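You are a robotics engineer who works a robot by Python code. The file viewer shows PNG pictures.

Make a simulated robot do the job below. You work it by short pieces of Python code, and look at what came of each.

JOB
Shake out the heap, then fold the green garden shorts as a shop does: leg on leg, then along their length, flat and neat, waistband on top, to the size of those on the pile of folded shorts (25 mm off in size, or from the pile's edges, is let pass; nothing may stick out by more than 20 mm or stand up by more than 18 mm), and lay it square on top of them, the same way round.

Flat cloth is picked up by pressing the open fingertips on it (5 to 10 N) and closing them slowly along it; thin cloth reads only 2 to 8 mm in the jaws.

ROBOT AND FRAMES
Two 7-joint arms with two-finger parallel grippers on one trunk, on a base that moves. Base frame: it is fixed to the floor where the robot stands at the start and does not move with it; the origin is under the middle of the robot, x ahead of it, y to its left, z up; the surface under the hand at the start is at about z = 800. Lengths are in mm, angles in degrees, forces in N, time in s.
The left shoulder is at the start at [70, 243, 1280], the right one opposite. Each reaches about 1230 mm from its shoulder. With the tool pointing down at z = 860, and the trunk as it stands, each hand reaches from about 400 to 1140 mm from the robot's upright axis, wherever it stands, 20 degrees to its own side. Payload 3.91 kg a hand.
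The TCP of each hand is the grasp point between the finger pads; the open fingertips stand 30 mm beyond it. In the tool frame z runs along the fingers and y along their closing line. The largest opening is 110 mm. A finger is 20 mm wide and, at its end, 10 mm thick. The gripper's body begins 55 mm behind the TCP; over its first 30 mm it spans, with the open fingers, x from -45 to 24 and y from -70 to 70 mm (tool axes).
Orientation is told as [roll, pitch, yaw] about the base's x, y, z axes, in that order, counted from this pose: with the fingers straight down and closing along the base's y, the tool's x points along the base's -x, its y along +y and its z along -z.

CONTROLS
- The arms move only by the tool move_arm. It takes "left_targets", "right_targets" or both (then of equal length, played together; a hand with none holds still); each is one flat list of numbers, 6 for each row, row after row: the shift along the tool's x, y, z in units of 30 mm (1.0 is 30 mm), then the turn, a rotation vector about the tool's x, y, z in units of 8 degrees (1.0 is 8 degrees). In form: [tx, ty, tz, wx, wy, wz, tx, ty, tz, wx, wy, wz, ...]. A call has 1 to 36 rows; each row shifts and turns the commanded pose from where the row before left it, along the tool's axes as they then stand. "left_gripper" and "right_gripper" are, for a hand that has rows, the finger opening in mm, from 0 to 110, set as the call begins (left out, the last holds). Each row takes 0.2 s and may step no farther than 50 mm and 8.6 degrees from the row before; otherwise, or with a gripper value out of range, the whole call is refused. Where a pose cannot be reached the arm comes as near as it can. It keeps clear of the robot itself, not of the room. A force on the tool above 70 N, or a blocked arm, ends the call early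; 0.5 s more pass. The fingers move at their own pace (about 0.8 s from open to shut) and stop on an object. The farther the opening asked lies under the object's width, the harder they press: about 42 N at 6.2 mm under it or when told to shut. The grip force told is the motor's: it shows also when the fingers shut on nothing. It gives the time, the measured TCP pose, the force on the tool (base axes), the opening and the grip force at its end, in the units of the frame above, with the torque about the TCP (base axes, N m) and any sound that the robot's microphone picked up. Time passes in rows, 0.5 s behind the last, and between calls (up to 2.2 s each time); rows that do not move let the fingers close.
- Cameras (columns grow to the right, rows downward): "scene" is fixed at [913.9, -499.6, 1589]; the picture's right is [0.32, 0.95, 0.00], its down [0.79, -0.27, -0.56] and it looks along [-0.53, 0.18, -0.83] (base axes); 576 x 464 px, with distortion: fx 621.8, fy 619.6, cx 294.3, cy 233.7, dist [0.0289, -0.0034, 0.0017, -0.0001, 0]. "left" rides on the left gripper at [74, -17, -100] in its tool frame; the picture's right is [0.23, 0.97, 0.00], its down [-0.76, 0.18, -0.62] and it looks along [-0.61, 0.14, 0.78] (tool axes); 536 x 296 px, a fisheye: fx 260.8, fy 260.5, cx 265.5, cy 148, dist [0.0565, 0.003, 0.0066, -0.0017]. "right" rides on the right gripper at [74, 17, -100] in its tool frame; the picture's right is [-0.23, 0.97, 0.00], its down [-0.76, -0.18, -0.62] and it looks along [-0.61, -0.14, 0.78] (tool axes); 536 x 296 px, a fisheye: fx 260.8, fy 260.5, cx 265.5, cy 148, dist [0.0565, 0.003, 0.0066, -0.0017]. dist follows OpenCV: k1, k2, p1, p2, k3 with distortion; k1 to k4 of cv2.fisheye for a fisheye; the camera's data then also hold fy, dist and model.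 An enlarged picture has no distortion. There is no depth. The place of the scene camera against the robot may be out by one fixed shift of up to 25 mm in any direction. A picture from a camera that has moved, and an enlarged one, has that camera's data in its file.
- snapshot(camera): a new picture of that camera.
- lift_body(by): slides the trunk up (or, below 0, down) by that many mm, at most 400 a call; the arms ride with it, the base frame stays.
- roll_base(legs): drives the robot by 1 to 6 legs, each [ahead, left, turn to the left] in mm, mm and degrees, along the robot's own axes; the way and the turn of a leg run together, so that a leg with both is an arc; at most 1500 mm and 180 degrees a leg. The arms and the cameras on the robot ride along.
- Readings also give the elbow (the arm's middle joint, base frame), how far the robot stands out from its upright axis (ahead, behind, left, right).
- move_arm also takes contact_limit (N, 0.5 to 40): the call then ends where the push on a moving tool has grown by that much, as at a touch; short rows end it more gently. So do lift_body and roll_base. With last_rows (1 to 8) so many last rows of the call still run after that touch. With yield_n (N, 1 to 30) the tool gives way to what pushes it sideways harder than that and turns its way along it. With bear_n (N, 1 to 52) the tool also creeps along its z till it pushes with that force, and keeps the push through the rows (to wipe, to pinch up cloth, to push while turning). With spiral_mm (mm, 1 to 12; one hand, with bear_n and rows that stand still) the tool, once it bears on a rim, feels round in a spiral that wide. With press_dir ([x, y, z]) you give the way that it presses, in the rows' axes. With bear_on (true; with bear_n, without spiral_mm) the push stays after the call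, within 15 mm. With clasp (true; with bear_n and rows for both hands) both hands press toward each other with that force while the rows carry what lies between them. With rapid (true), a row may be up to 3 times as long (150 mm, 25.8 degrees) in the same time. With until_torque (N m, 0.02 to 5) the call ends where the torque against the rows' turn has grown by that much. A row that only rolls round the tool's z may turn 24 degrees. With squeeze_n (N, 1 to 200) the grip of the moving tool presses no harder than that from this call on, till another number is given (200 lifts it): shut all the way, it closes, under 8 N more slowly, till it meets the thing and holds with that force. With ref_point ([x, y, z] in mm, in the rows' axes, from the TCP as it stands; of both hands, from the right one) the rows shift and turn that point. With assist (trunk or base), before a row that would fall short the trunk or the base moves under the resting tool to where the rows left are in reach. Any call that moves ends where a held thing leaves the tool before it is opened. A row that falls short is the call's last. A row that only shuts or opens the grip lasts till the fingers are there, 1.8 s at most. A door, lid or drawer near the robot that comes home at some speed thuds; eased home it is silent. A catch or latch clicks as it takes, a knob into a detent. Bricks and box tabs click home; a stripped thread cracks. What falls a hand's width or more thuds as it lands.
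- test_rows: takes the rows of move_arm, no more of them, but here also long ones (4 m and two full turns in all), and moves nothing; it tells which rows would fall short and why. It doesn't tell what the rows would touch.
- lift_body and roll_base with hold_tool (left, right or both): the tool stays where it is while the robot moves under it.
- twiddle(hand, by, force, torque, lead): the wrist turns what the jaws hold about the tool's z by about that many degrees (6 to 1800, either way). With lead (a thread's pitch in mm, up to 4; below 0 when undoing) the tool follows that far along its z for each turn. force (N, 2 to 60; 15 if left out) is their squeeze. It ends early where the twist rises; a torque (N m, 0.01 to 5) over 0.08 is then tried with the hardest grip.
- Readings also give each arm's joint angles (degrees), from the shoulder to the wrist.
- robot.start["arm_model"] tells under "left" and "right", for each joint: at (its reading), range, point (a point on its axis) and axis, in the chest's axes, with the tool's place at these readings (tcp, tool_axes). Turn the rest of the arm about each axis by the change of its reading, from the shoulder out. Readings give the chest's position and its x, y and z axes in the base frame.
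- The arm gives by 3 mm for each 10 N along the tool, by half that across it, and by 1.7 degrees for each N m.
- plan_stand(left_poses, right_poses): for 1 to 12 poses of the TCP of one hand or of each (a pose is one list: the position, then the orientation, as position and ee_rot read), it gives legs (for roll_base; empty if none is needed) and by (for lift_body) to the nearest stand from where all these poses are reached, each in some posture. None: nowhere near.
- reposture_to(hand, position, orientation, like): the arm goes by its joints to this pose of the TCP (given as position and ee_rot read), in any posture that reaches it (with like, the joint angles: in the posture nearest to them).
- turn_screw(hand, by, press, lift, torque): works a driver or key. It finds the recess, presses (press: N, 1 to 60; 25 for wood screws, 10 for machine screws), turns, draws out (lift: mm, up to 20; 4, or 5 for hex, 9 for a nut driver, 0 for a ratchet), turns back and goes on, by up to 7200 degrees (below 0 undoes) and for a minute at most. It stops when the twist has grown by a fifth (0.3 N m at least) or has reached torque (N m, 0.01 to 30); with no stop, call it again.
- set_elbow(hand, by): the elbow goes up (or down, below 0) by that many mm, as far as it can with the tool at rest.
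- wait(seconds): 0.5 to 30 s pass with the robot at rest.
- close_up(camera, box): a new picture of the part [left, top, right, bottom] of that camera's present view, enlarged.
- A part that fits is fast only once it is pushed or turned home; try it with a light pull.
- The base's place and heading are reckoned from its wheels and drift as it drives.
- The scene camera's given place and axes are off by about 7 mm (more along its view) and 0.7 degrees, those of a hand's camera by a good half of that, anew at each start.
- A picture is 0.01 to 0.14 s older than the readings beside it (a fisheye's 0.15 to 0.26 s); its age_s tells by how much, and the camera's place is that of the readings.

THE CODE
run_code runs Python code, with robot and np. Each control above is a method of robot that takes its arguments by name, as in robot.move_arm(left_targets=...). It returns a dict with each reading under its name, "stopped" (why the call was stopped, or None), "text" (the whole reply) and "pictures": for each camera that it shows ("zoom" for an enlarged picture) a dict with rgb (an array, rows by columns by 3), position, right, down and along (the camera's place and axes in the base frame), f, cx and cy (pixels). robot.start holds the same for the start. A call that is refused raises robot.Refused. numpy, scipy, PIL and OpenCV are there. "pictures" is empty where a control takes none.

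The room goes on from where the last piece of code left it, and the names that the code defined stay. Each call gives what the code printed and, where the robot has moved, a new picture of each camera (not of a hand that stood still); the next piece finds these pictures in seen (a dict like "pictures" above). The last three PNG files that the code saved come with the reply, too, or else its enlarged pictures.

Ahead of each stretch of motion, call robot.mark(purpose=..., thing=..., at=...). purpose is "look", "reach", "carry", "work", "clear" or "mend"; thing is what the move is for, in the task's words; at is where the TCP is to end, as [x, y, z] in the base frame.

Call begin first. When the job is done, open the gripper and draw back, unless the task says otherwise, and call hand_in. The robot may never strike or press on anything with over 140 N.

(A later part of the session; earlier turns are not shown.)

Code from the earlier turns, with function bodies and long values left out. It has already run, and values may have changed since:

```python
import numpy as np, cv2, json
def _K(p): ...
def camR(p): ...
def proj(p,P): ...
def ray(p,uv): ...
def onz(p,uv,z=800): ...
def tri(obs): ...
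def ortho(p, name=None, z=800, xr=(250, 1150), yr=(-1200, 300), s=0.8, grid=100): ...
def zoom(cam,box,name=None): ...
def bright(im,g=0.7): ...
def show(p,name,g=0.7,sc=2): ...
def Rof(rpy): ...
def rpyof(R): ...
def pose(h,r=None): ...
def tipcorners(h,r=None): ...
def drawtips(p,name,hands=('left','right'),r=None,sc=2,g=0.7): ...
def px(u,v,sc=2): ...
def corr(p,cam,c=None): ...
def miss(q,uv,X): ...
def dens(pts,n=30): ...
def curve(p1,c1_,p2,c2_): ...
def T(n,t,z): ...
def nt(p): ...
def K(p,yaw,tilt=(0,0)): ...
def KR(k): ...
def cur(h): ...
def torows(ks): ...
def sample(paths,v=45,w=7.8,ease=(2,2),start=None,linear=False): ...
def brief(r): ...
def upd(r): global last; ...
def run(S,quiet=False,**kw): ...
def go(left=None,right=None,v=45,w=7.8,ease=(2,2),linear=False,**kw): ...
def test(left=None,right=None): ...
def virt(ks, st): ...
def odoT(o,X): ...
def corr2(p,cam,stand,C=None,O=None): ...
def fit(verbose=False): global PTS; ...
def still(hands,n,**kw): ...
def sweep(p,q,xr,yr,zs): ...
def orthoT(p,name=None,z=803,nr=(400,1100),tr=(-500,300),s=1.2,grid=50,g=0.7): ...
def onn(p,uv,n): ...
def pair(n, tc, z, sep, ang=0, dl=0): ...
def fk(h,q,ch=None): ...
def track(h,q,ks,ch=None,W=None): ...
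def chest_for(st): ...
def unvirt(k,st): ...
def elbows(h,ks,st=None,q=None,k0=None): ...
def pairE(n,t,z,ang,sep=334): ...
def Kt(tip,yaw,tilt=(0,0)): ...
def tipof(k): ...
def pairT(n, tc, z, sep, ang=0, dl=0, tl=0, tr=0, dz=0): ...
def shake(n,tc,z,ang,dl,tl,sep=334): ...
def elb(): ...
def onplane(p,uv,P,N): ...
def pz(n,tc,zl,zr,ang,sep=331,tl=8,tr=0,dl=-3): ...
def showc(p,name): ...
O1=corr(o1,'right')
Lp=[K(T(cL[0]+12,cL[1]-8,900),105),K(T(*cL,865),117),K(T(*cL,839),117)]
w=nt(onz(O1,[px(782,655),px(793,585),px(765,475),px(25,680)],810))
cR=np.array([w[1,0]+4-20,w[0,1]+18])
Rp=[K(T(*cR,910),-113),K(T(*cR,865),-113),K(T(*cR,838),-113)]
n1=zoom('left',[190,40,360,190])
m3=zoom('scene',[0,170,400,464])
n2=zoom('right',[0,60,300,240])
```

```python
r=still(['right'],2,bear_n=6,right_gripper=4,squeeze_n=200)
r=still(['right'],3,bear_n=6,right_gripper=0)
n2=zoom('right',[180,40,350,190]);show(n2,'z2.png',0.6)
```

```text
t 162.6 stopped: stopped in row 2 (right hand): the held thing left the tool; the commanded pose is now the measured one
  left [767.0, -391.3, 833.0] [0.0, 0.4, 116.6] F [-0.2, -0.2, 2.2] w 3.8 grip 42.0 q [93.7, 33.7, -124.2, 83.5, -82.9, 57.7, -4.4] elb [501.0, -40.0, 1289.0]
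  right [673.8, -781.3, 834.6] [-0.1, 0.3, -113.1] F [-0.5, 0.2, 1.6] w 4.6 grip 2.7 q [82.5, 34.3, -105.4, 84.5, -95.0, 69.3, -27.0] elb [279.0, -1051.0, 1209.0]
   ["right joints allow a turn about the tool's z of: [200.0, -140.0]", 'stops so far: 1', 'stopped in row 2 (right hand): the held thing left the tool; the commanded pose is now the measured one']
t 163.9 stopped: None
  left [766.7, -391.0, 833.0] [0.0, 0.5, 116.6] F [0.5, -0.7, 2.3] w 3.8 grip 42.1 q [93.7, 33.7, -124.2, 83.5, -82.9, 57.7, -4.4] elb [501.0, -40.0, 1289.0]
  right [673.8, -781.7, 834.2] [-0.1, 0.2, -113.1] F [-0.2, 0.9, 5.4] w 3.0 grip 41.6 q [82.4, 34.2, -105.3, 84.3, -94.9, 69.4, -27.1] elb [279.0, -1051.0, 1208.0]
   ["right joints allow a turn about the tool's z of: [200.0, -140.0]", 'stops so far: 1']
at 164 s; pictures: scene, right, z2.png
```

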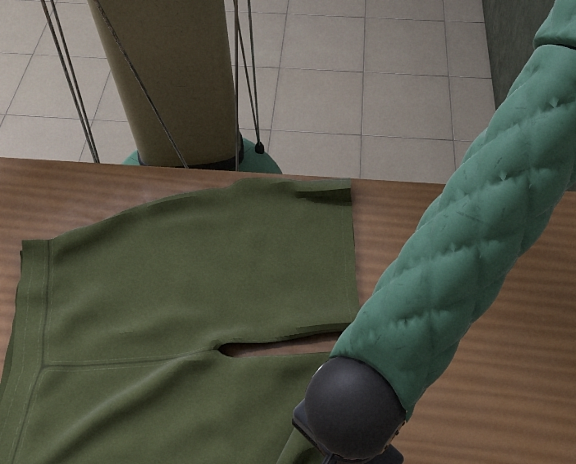

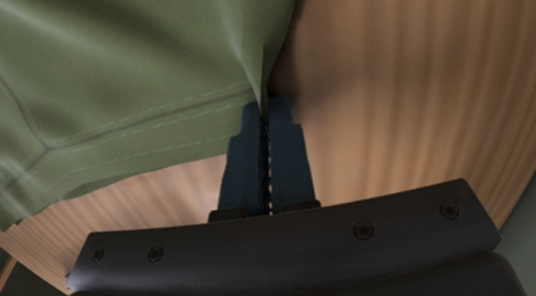

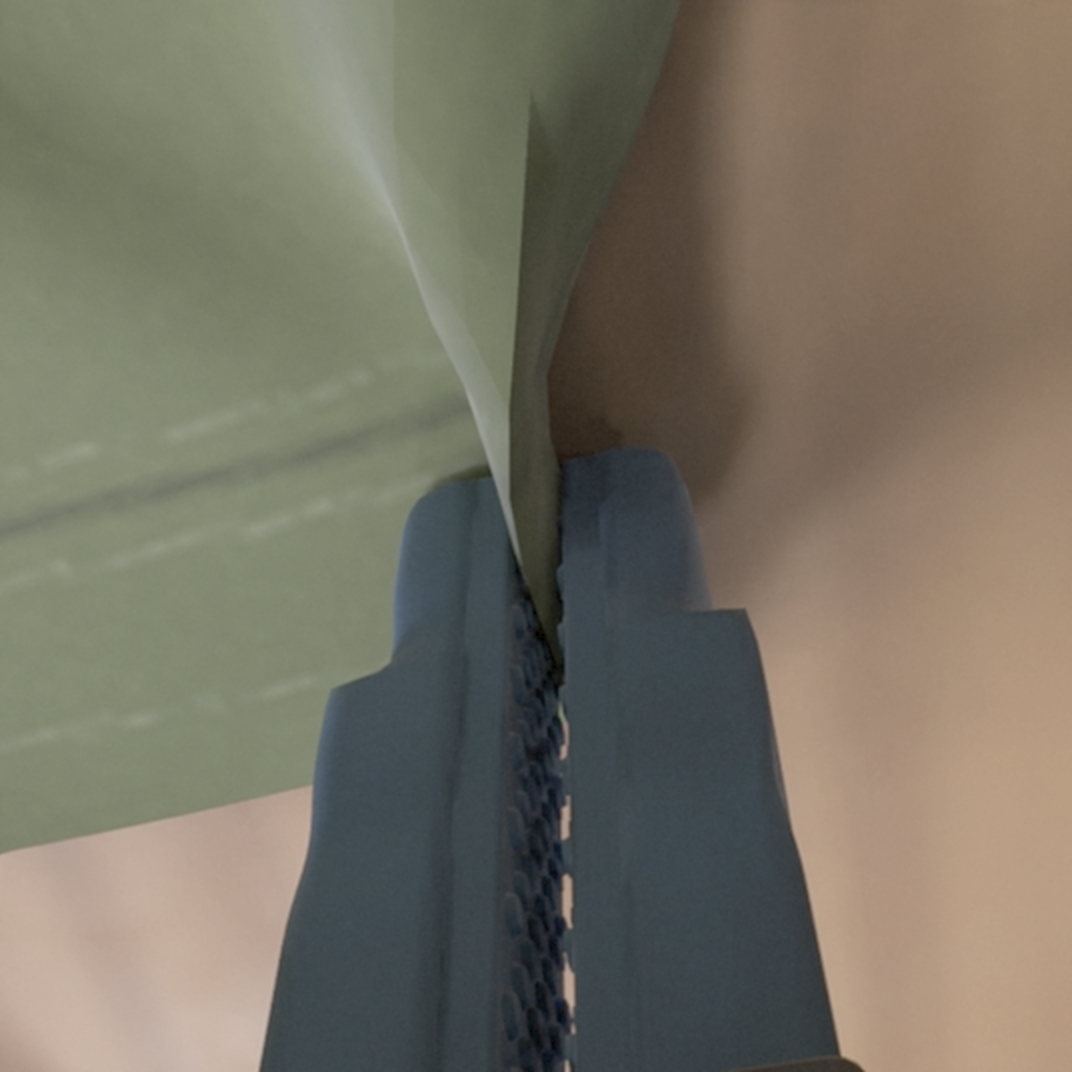

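```python
O=np.array([763,-442.]);aa=np.array([-0.122,0.9925]);ll=np.array([0.9925,0.122]);A3=T(*aa,0)
def arcK(s,r,th,yaw,tau,z0=803):
    p=O+aa*s+ll*r*np.cos(np.radians(th));return Kt(T(*p,z0+r*np.sin(np.radians(th))),yaw,-tau*A3[:2])
Lf=[arcK(380,172,18,105,0),arcK(393,192,45,90,0),arcK(397,196,70,80,0),arcK(398,197,92,74,3)]
Rf=[arcK(-35,158,18,-111,0),arcK(-35,156,45,-109,0),arcK(-35,155,70,-107,0),arcK(-35,155,92,-106,3)]
Lg=[arcK(399,196,115,68,12),arcK(399,193,140,62,24),arcK(399,191,160,58,34),arcK(399,193,175,56,40)]
Rg=[arcK(-35,154,115,-104,12),arcK(-35,152,140,-102,24),arcK(-35,151,160,-100,34),arcK(-35,153,174,-99.5,40)]
print(elbows('left',Lf+Lg));t_=test(Lf+Lg,Rf+Rg)
```

```text
[(163, 1301), (195, 1347), (233, 1376), (266, 1385), (298, 1371), (320, 1327), (326, 1277), (322, 1240)]
left hand would fall short: row 8 (row 8: joint 5 at its end (1 is at the shoulder); short by 11.0 mm and 2.0 degrees; another posture of the arm reaches the last pose; with assist the robot looks for a place from which the rows are in reach)
at 164 s; pictures: scene
```

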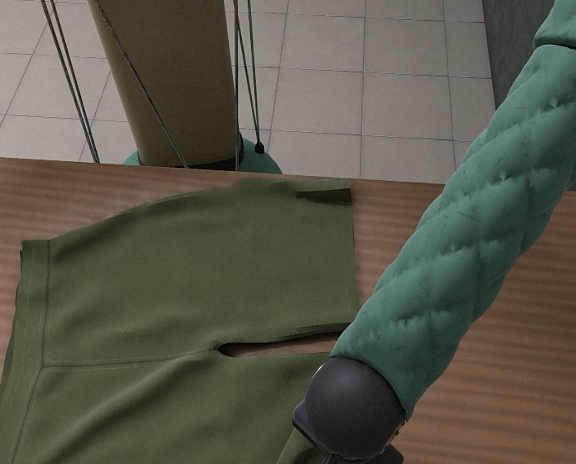

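```python
Lg=[arcK(399,196,115,68,9),arcK(399,193,140,62,18),arcK(399,191,160,58,25),arcK(399,193,175,56,30)]
t_=test(Lf+Lg,Rf+Rg)
if 'every row' in t_['text']:
    robot.mark(purpose='work',thing='fold the green shorts leg on leg',at=[float(v) for v in Lg[-1][:3]])
    r=go(left=Lf,right=Rf,v=26,w=6,ease=(2,2));elb()
    q1=zoom('scene',[0,170,400,464]);show(q1,'z1.png',0.6)
    q2=zoom('left',[190,0,400,170]);show(q2,'z2.png',0.6)
```

```text
every row is in reach
rows 14
t 167.8 stopped: None
  left [629.9, -320.2, 1029.5] [-2.7, 0.2, 74.2] F [-0.1, -0.9, -0.5] w 3.8 grip 41.9 q [110.5, 51.8, -122.1, 113.4, -87.0, 68.8, -35.7] elb [408.0, 113.0, 1387.0]
  right [511.8, -737.3, 984.5] [2.9, 0.1, -106.2] F [0.1, 0.7, -0.7] w 3.0 grip 41.6 q [92.1, 46.3, -103.9, 115.9, -97.4, 77.1, -15.3] elb [200.0, -1127.0, 1286.0]
   ["left joints allow a turn about the tool's z of: [130.0, -210.0]", "right joints allow a turn about the tool's z of: [190.0, -150.0]", 'stops so far: 1']
left elbow n,t [331. 263.]
at 168 s; pictures: scene, right, left, z1.png, z2.png
```

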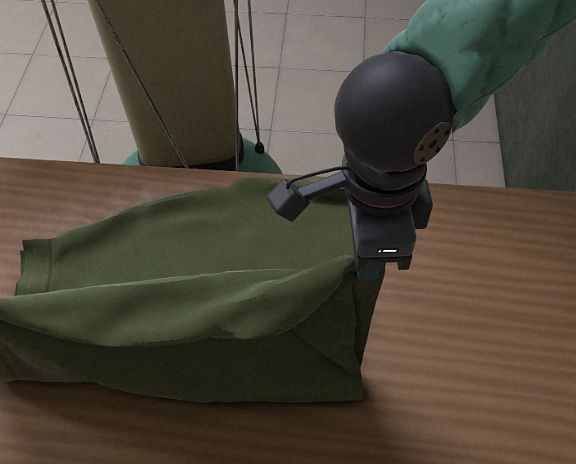

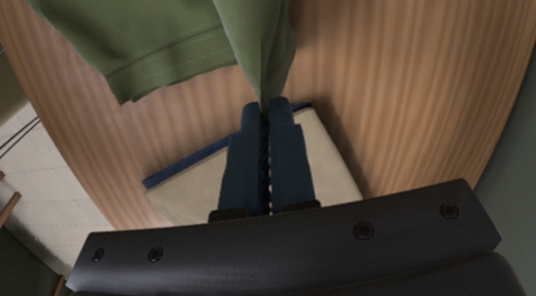

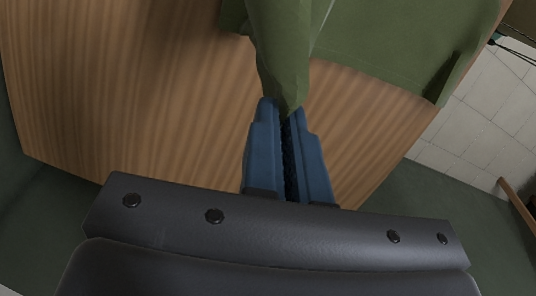

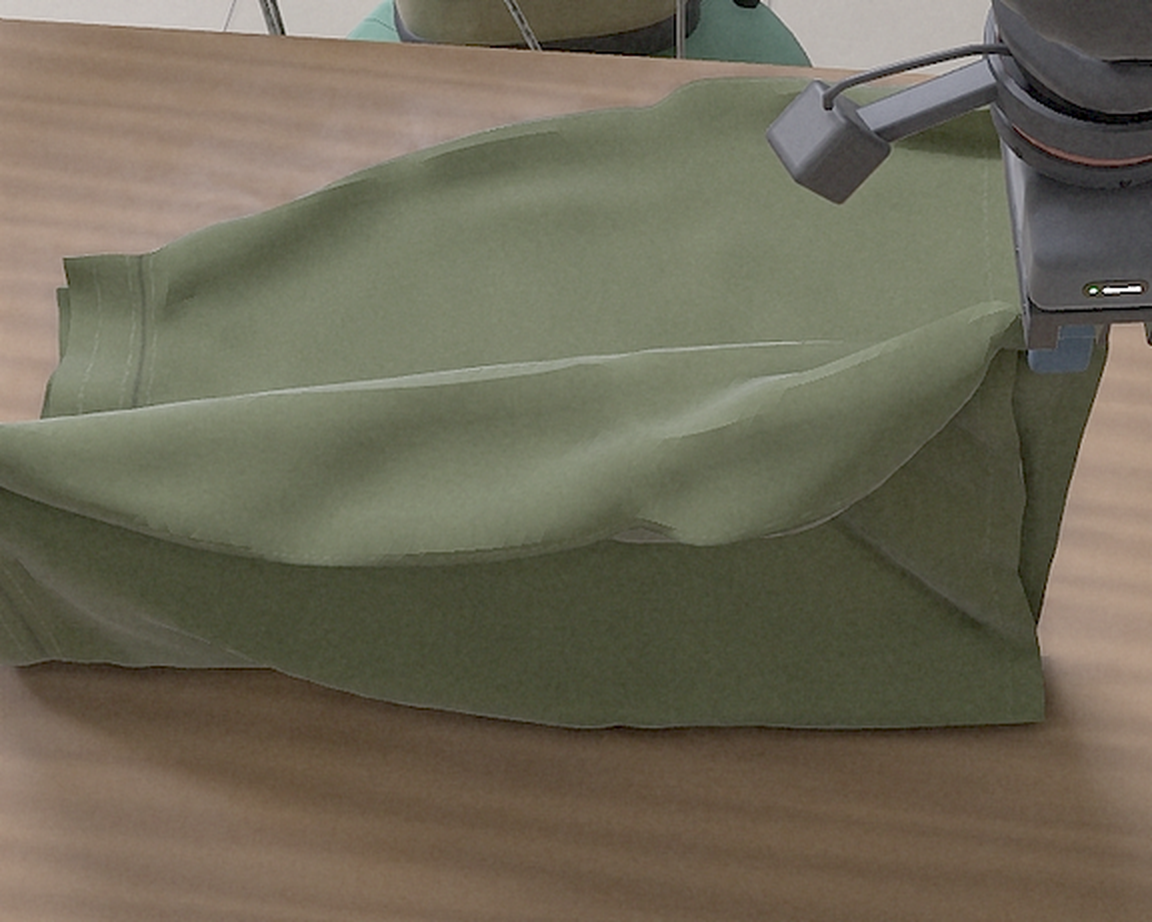

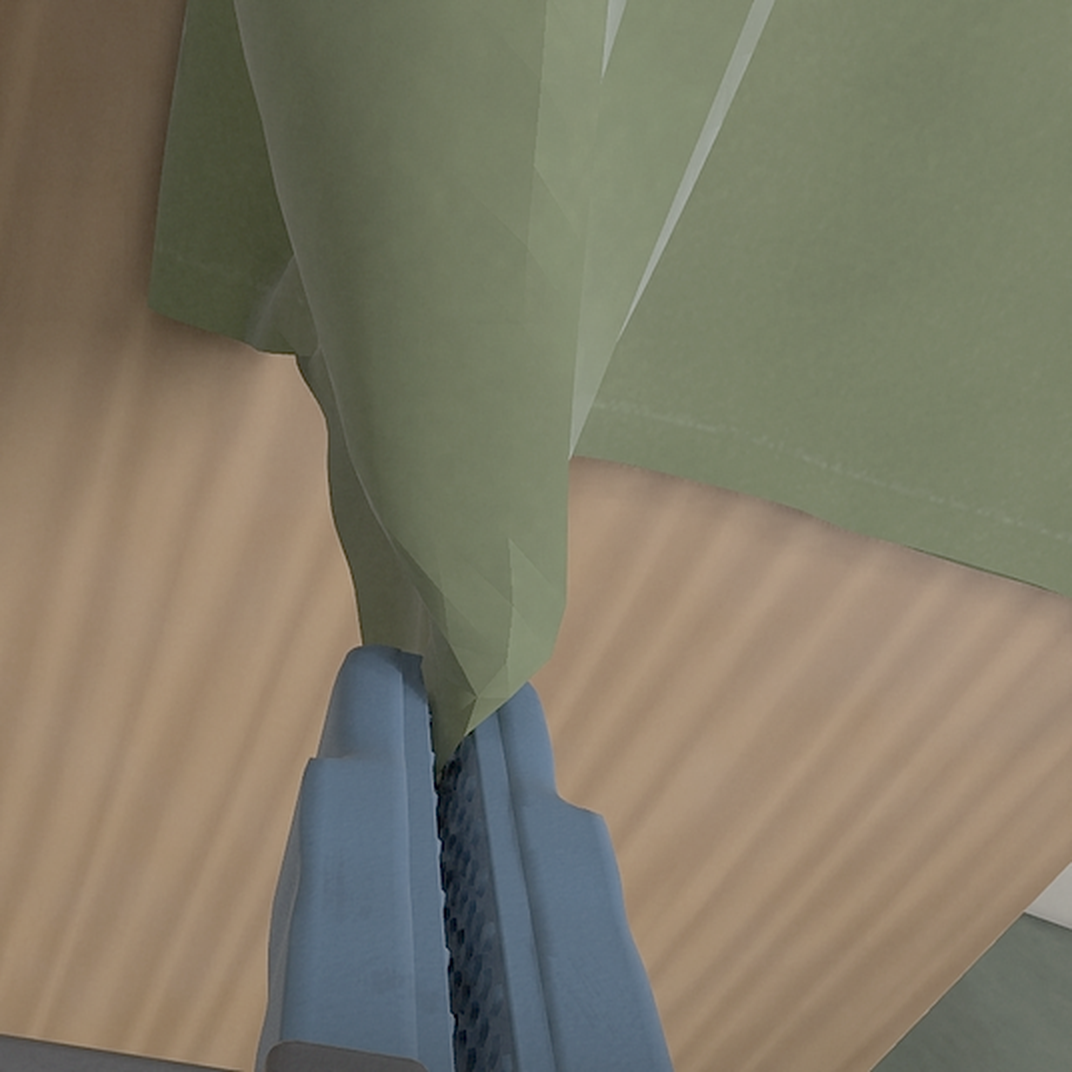

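```python
Lg=[arcK(401,200,115,68,14),arcK(402,198,140,62,26)]
Rg=[arcK(-36,156,115,-104,18),arcK(-36,155,140,-102,36)]
t_=test(Lg,Rg)
if 'every row' in t_['text']:
    r=go(left=Lg,right=Rg,v=30,w=7,ease=(1,1));elb()
    q1=zoom('scene',[0,150,400,444]);show(q1,'z1.png',0.6)
    q2=zoom('left',[120,0,400,170]);show(q2,'z2.png',0.6)
```

```text
every row is in reach
rows 7
t 170.2 stopped: None
  left [482.3, -272.8, 956.9] [-25.8, -5.5, 63.0] F [-0.5, -1.8, -0.5] w 3.8 grip 42.2 q [98.9, 67.7, -122.4, 139.2, -134.5, 64.7, -22.5] elb [318.0, 218.0, 1297.0]
  right [388.6, -702.7, 927.0] [36.1, -2.3, -102.2] F [0.1, 1.7, -0.6] w 3.0 grip 41.8 q [85.1, 48.7, -114.7, 139.2, -150.8, 82.1, 11.6] elb [176.0, -1140.0, 1233.0]
   ["left joints allow a turn about the tool's z of: [160.0, -200.0]", "right joints allow a turn about the tool's z of: [200.0, -210.0]", 'stops so far: 1']
left elbow n,t [208. 325.]
at 171 s; pictures: scene, right, left, z1.png, z2.png
```

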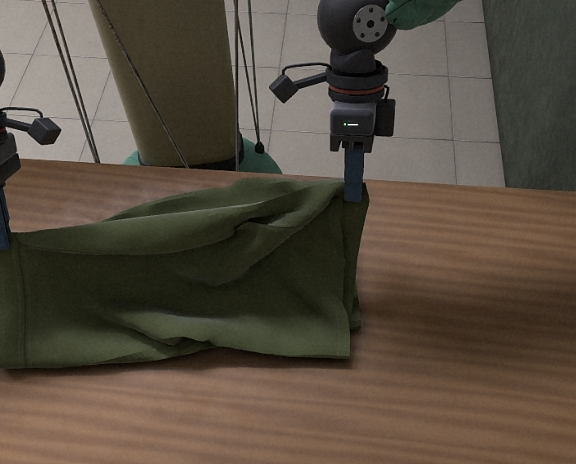

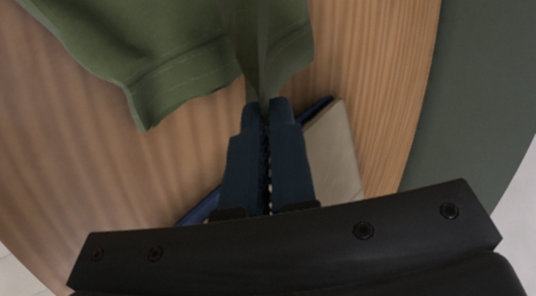

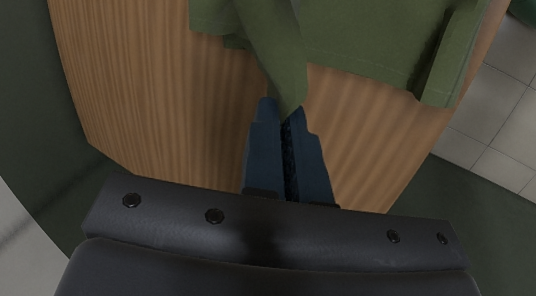

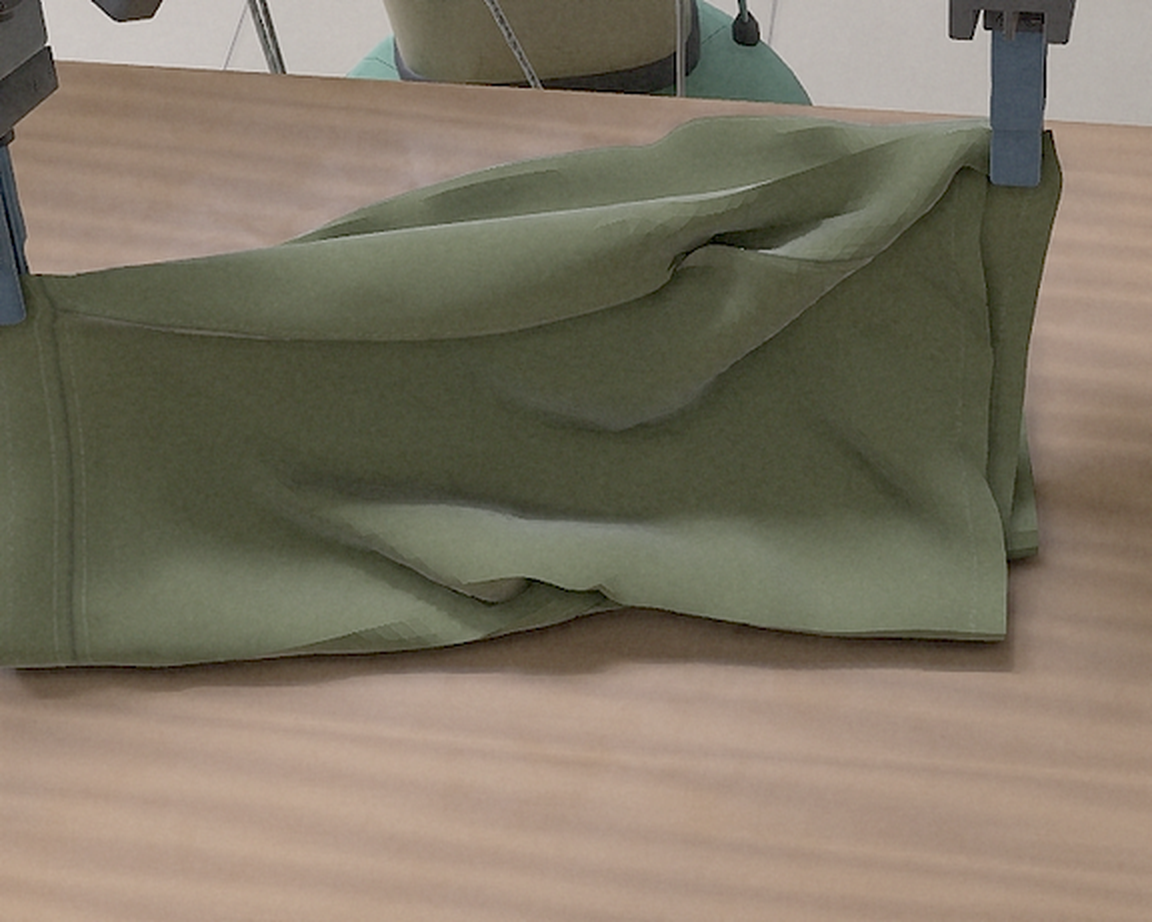

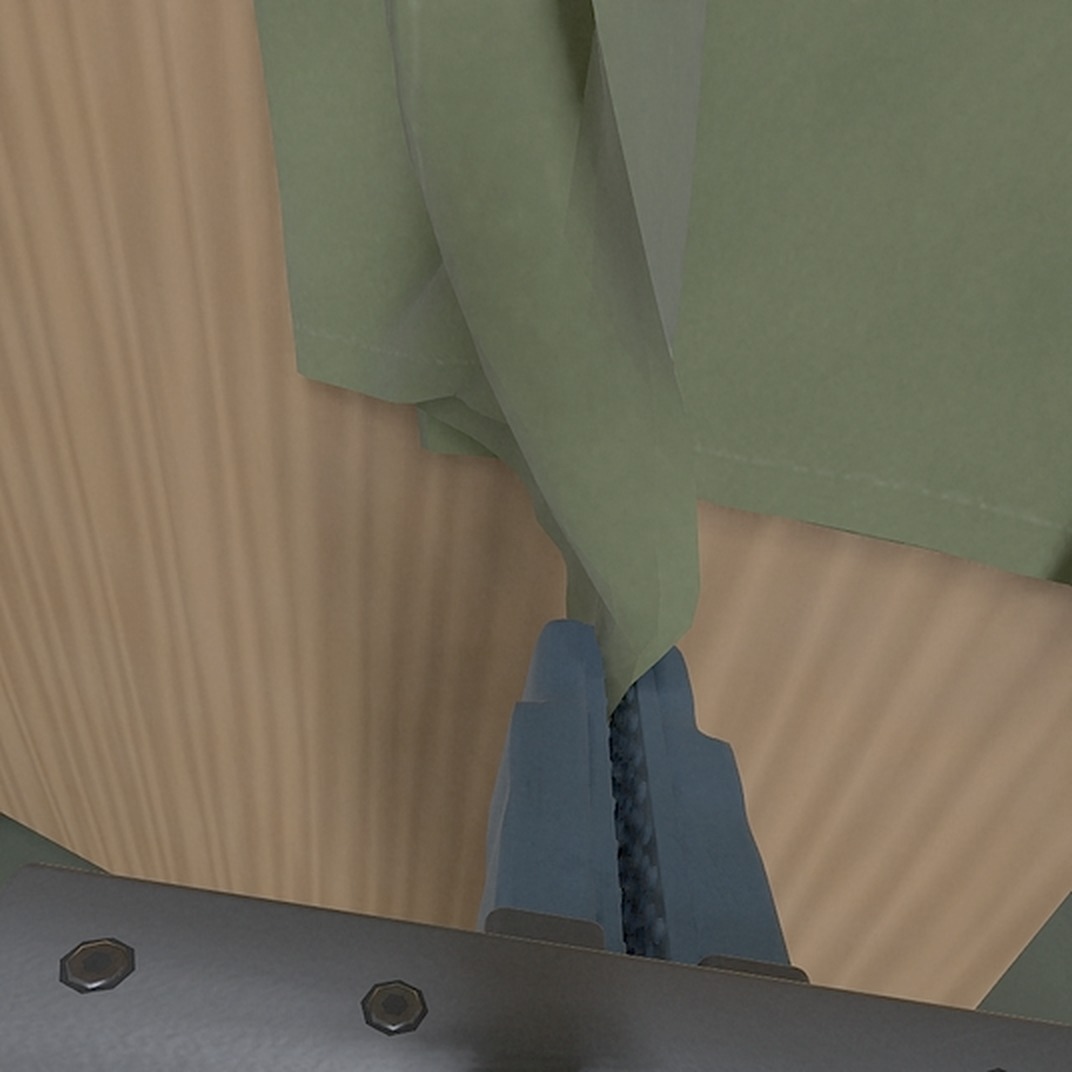

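```python
Lg=[arcK(398,228,152,60,24),arcK(396,250,165,58,22)]
Rg=[arcK(-34,154,152,-101,38),arcK(-33,154,163,-100,40)]
print(elbows('left',Lg))
t_=test(Lg,Rg)
if 'every row' in t_['text']:
    r=go(left=Lg,right=Rg,v=22,w=7,ease=(1,1));elb()
    q1=zoom('scene',[0,120,400,414]);show(q1,'z1.png',0.6)
    q2=zoom('left',[120,0,400,170]);show(q2,'z2.png',0.6)
    q3=zoom('right',[120,0,400,170]);show(q3,'z3.png',0.6)
```

```text
[(333, 1282), (333, 1263)]
every row is in reach
rows 7
t 172.9 stopped: None
  left [395.9, -254.5, 895.8] [-21.2, -5.7, 59.3] F [-0.1, -2.1, -0.7] w 3.8 grip 41.6 q [89.3, 70.2, -123.9, 144.3, -142.9, 66.8, -21.9] elb [298.0, 232.0, 1257.0]
  right [361.0, -691.1, 871.0] [39.8, -3.8, -101.6] F [-0.1, 1.4, -0.3] w 3.0 grip 42.3 q [79.2, 46.2, -119.1, 138.8, -163.1, 85.6, 15.7] elb [187.0, -1126.0, 1187.0]
   ["left joints allow a turn about the tool's z of: [160.0, -200.0]", "right joints allow a turn about the tool's z of: [160.0, -210.0]", 'stops so far: 1']
left elbow n,t [184. 330.]
at 173 s; pictures: scene, right, left, z1.png, z2.png, z3.png
```

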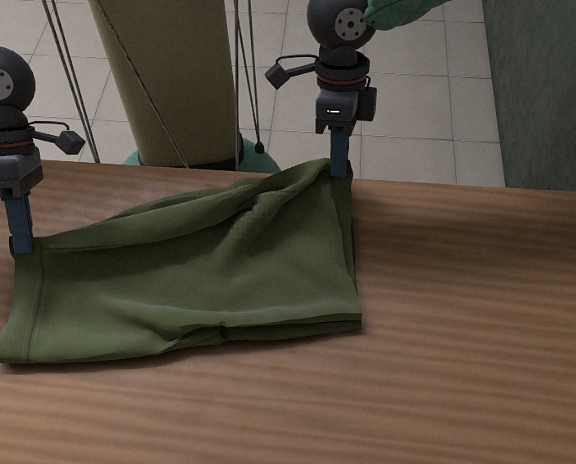

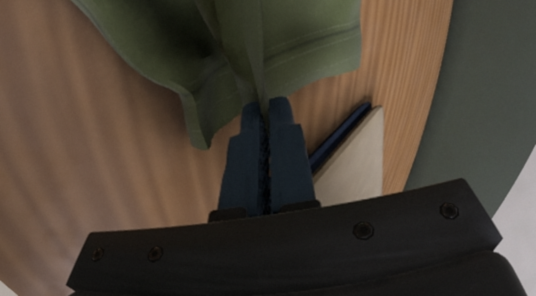

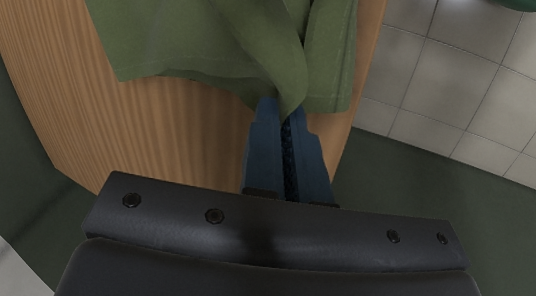

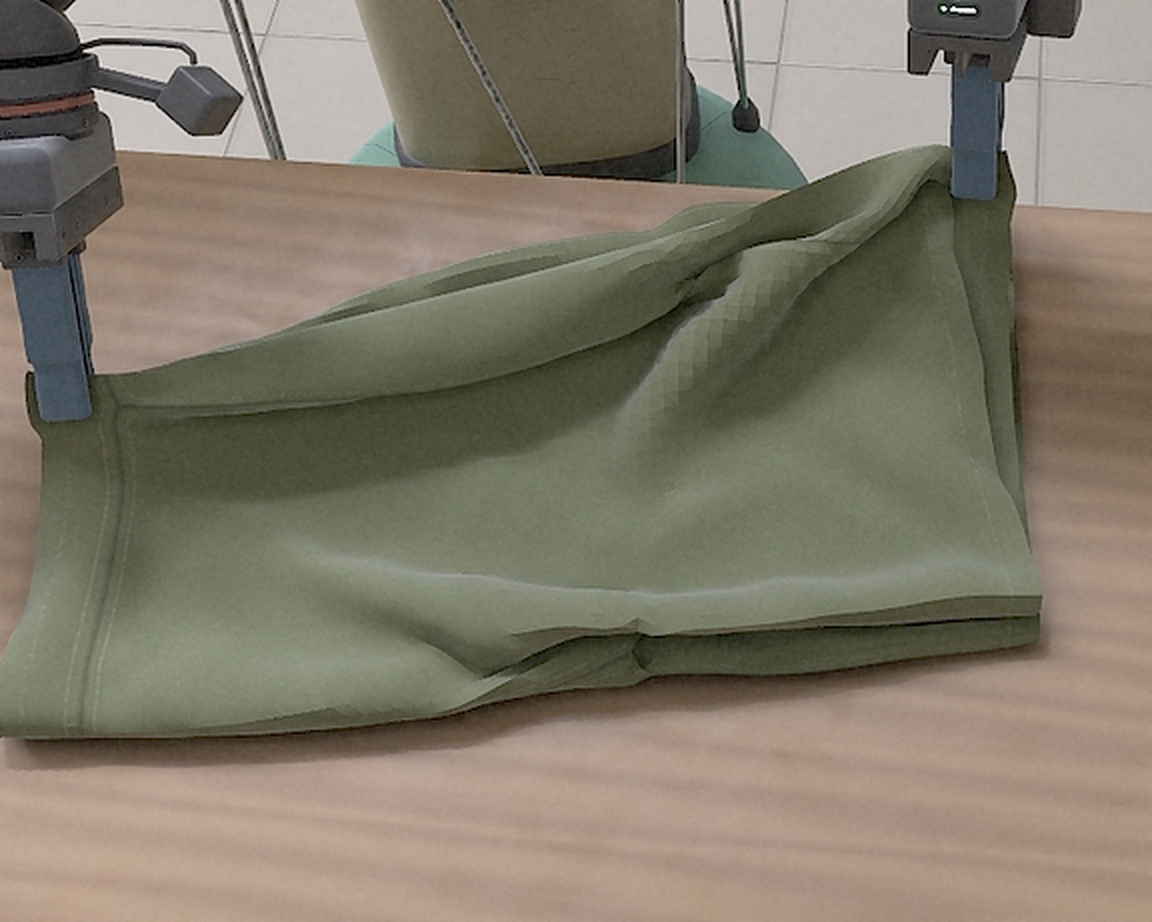

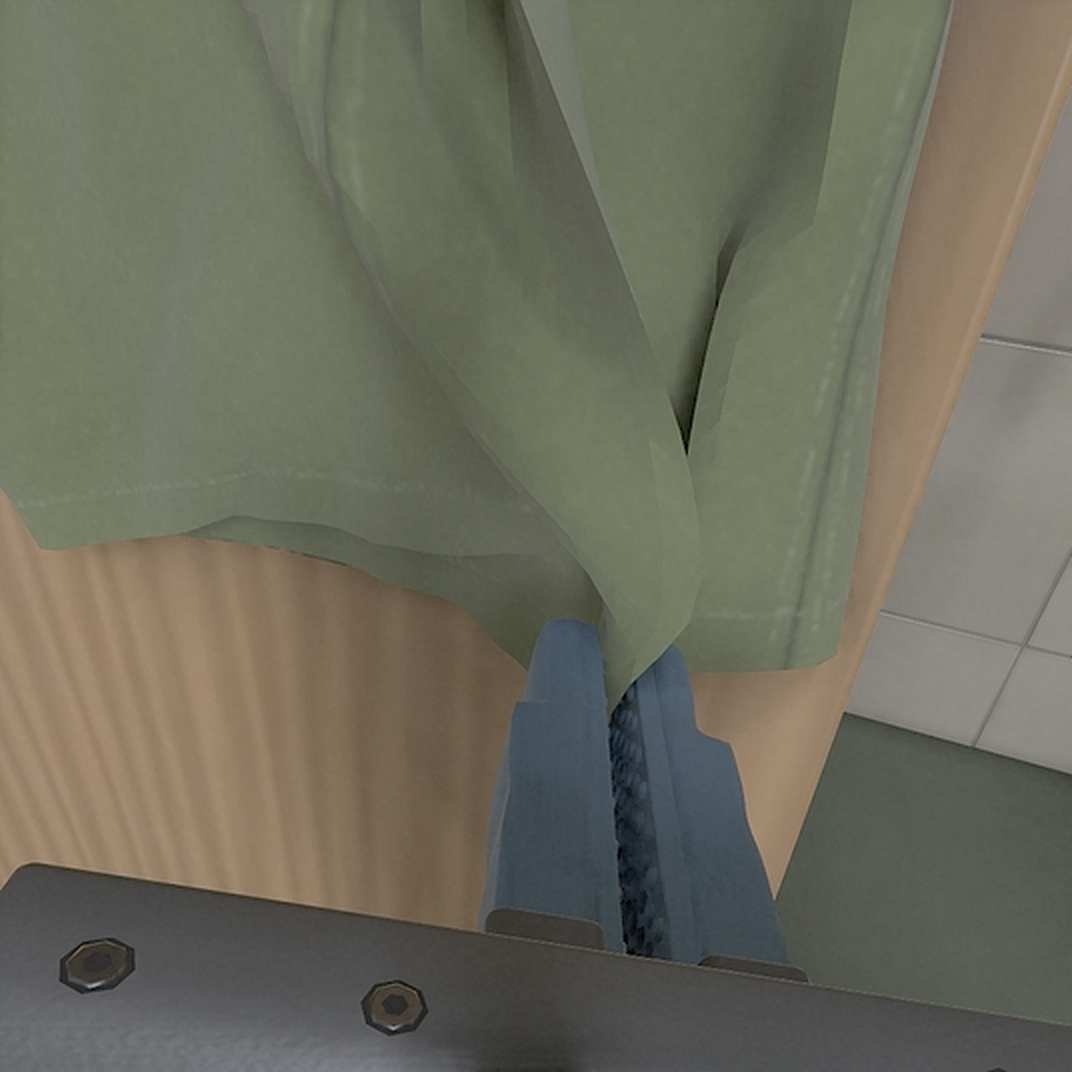

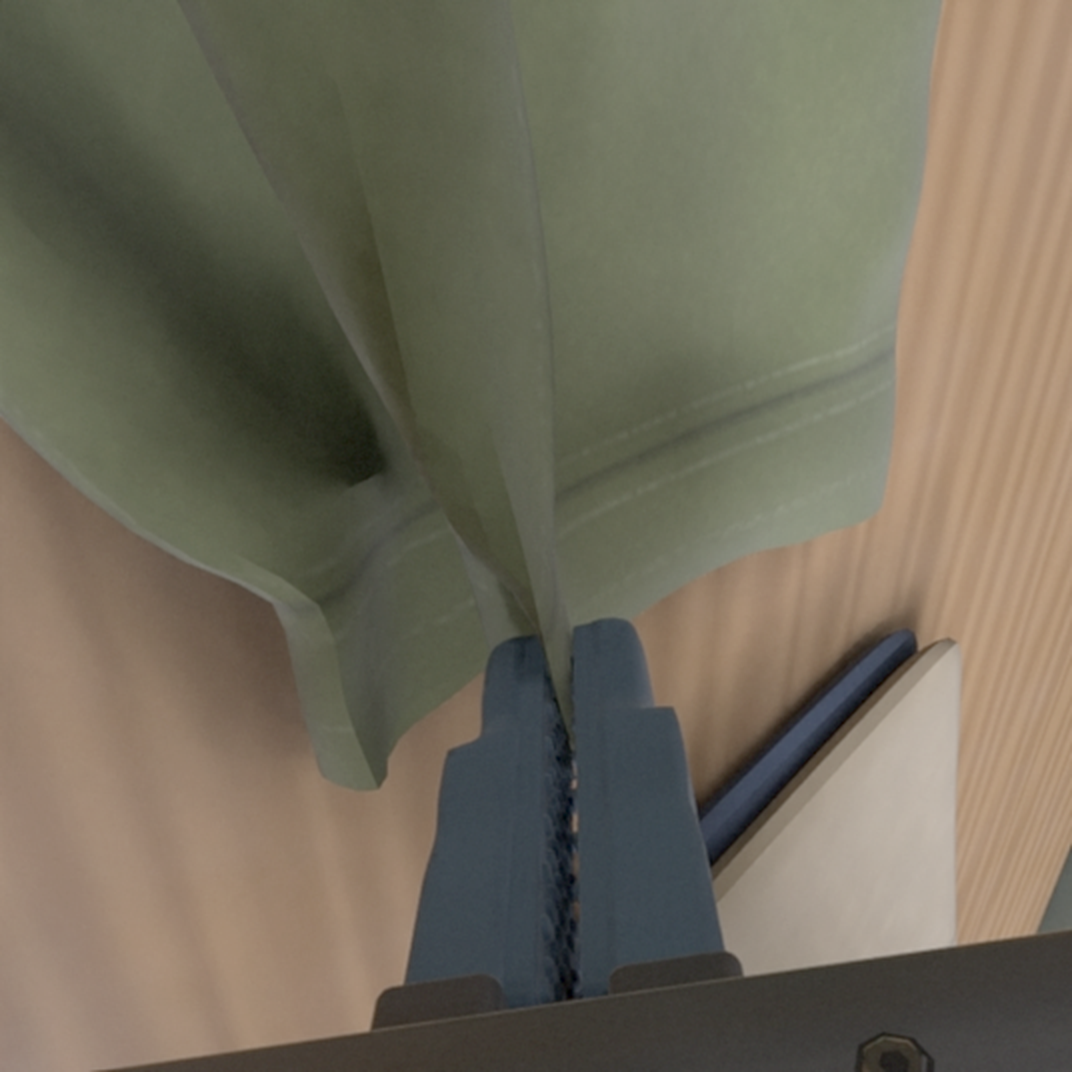

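```python
Lg=[arcK(394,249,177,57,20)]
Rg=[arcK(-32,154,175.5,-100,33)]
t_=test(Lg,Rg)
if 'every row' in t_['text']:
    r=go(left=Lg,right=Rg,v=16,w=4,ease=(1,1));elb()
    q1=zoom('scene',[0,120,400,414]);show(q1,'z1.png',0.6)
    q2=zoom('left',[100,0,420,100]);show(q2,'z2.png',0.6)
    q3=zoom('right',[120,0,400,60]);show(q3,'z3.png',0.6)
```

```text
every row is in reach
rows 5
t 175.1 stopped: None
  left [390.6, -255.0, 843.5] [-19.0, -6.1, 57.9] F [-0.6, -1.4, 0.1] w 3.8 grip 41.9 q [81.1, 68.1, -121.6, 140.8, -146.7, 66.0, -22.3] elb [310.0, 221.0, 1226.0]
  right [357.4, -688.9, 840.7] [32.7, -3.4, -101.1] F [-0.7, 0.9, 0.5] w 3.0 grip 42.0 q [77.9, 45.9, -118.7, 136.1, -157.1, 81.4, 13.9] elb [188.0, -1124.0, 1179.0]
   ["left joints allow a turn about the tool's z of: [160.0, -210.0]", "right joints allow a turn about the tool's z of: [180.0, -210.0]", 'stops so far: 1']
left elbow n,t [199. 325.]
at 175 s; pictures: scene, right, left, z1.png, z2.png, z3.png
```

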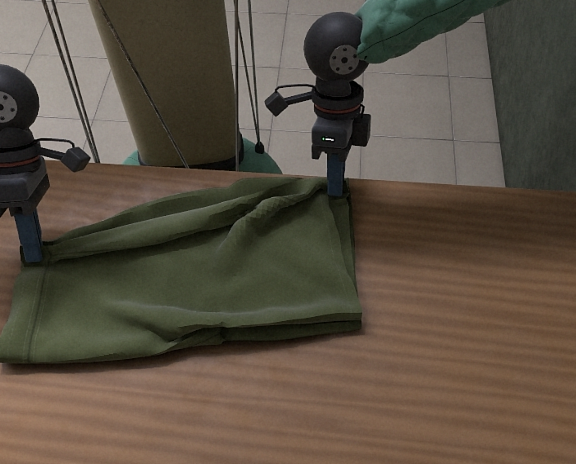

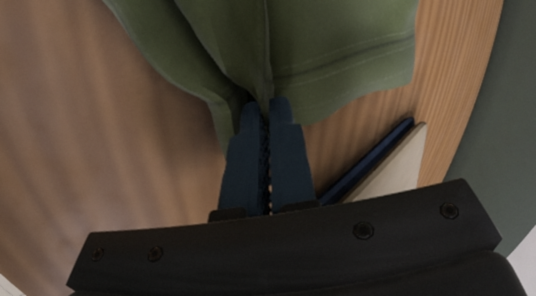

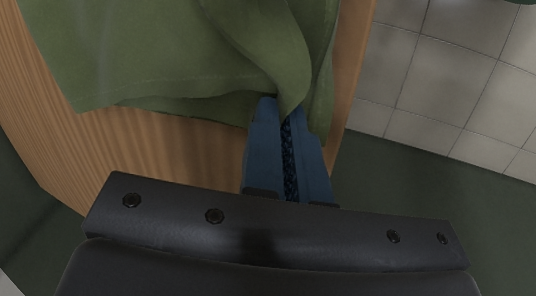

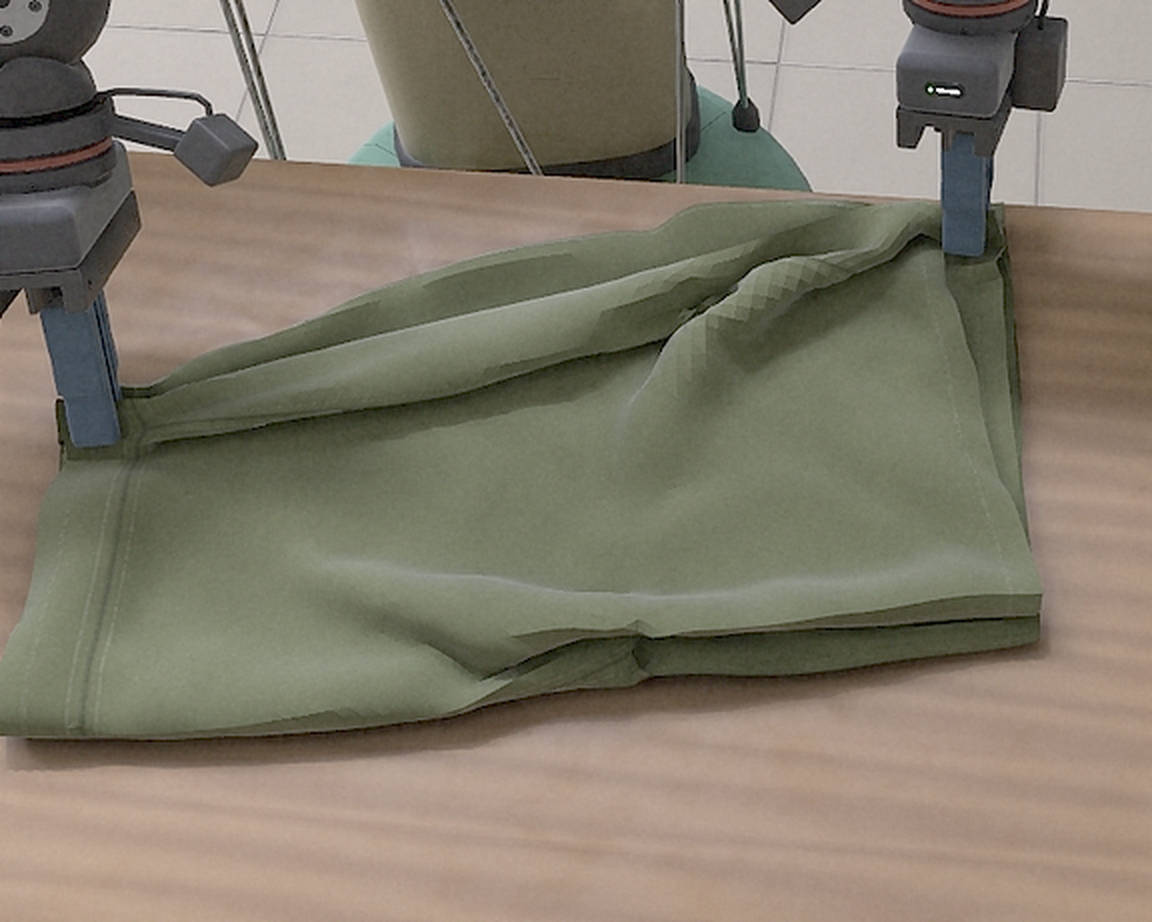

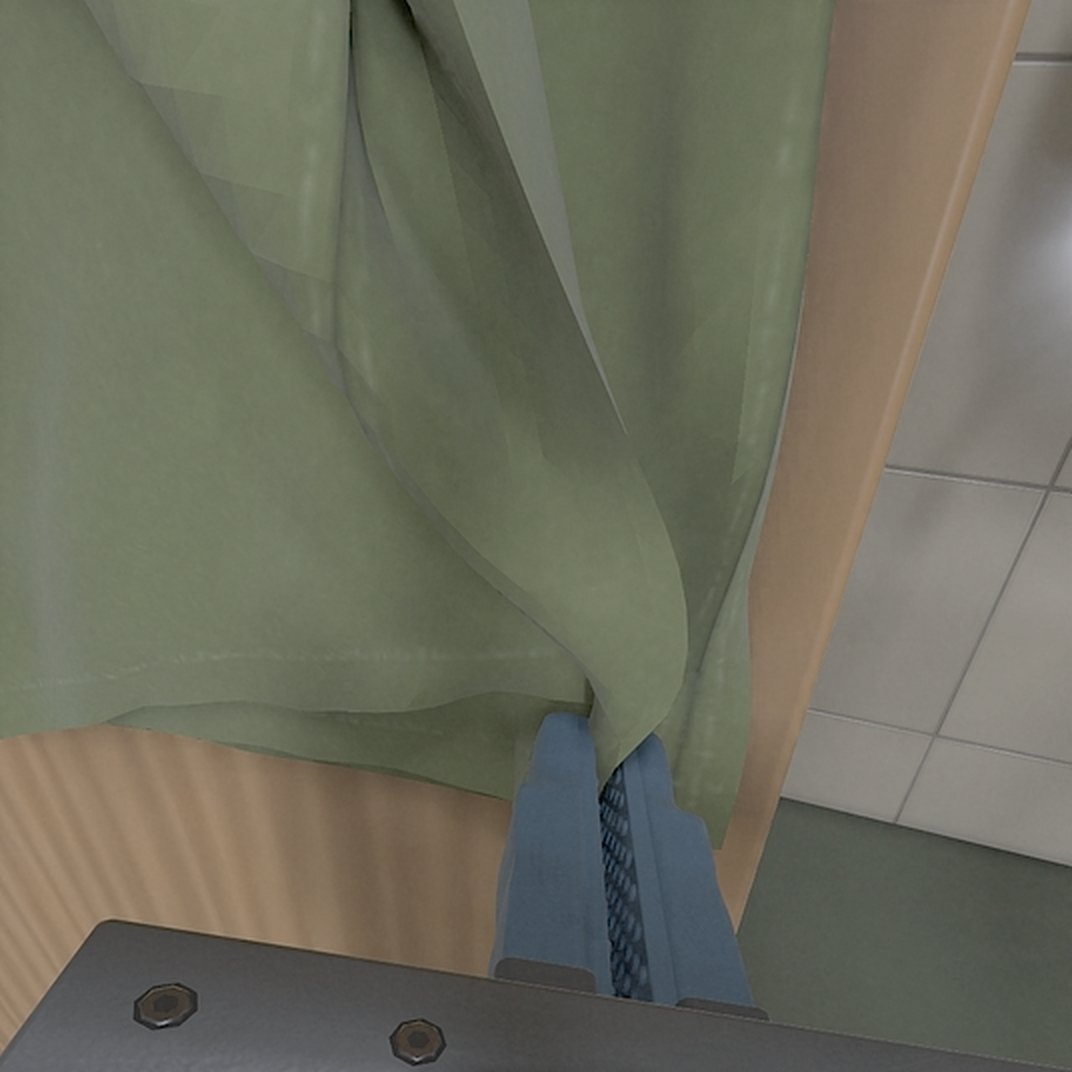

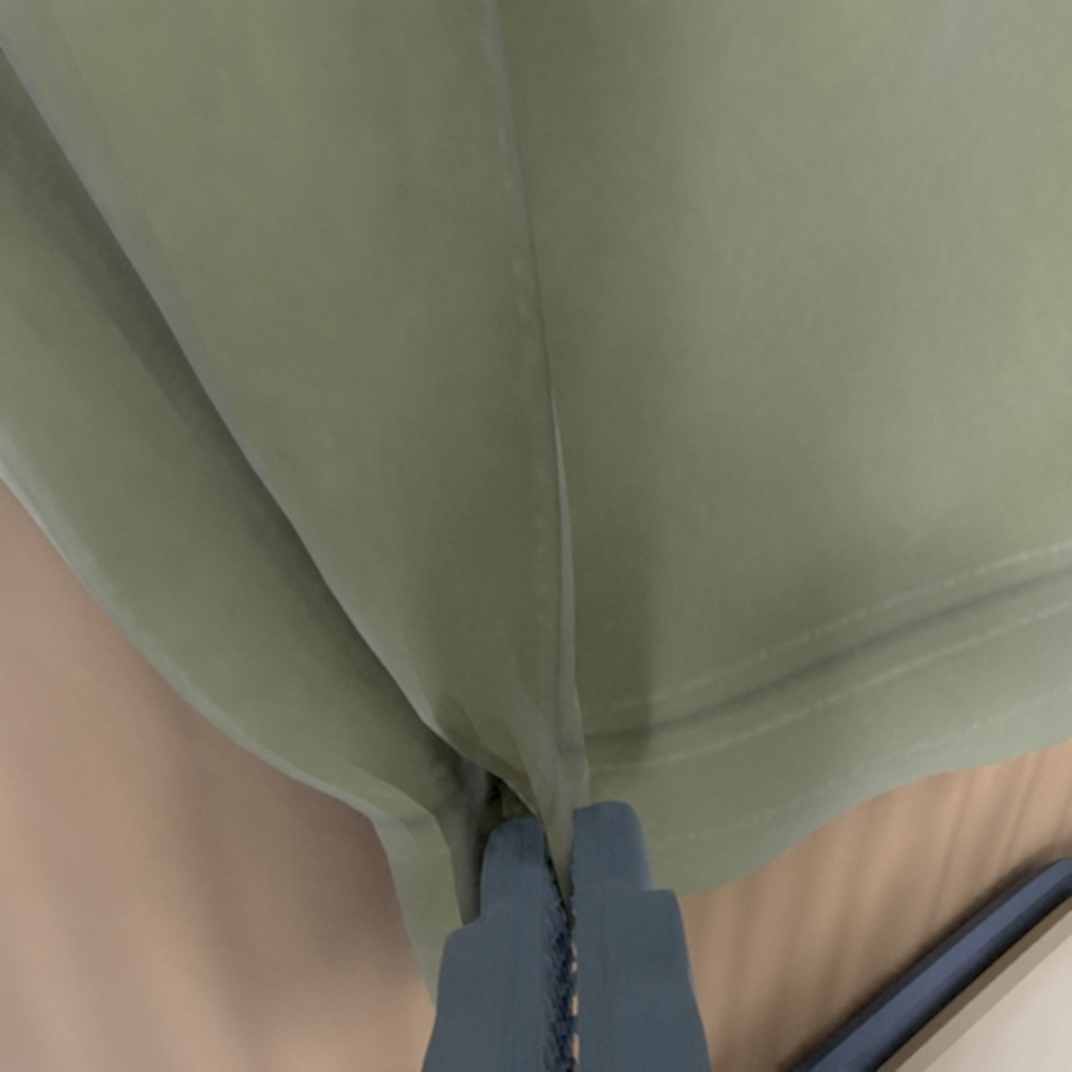

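```python
kl,kr=cur('left'),cur('right');LL=T(*ll,0)
def off(k,d,tf=1.,yaw=None): return np.r_[k[:3]+d,k[3:5]*tf,k[5] if yaw is None else yaw]
Lp=[off(kl,-LL*14+[0,0,10]),off(kl,-LL*22+[0,0,35],0.8),K(T(470,-110,935),62,kl[3:5]*0.3)]
Rp=[off(kr,-LL*14+[0,0,10],0.95),off(kr,-LL*22+[0,0,35],0.7),K(T(545,-420,935),-95,kr[3:5]*0.2)]
S=sample({'left':Lp,'right':Rp},v=20,w=6,ease=(1,2));S={h:np.vstack([v[:1],v[:1],v]) for h,v in S.items()}
t_=robot.test_rows(**{h+'_targets':torows(S[h]) for h in S});print(t_['text'],elbows('left',Lp))
if 'every row' in t_['text']:
    robot.mark(purpose='clear',thing='green shorts, leg on leg',at=[float(v) for v in Lp[-1][:3]])
    r=run(S,left_gripper=22,right_gripper=22);elb()
    q1=zoom('scene',[0,120,400,414]);show(q1,'z1.png',0.6)
    q2=zoom('left',[100,0,420,100]);show(q2,'z2.png',0.6)
    q3=zoom('right',[120,0,400,60]);show(q3,'z3.png',0.6)
```

```text
every row is in reach [(332, 1222), (335, 1235), (329, 1264)]
rows 12
t 178.7 stopped: None
  left [389.7, -284.9, 935.5] [-5.8, -1.3, 61.9] F [0.2, -0.1, -0.1] w 21.9 grip 0.1 q [91.6, 65.0, -115.6, 142.2, -115.6, 73.6, -24.8] elb [340.0, 200.0, 1271.0]
  right [338.0, -599.8, 934.2] [6.4, -1.3, -95.2] F [-0.2, -0.2, 0.1] w 22.1 grip 0.1 q [87.1, 38.0, -108.8, 136.2, -113.6, 79.4, 4.8] elb [258.0, -1077.0, 1245.0]
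   ["left joints allow a turn about the tool's z of: [150.0, -200.0]", "right joints allow a turn about the tool's z of: [190.0, -190.0]", 'stops so far: 1']
left elbow n,t [235. 317.]
at 179 s; pictures: scene, right, left, z1.png, z2.png, z3.png
```

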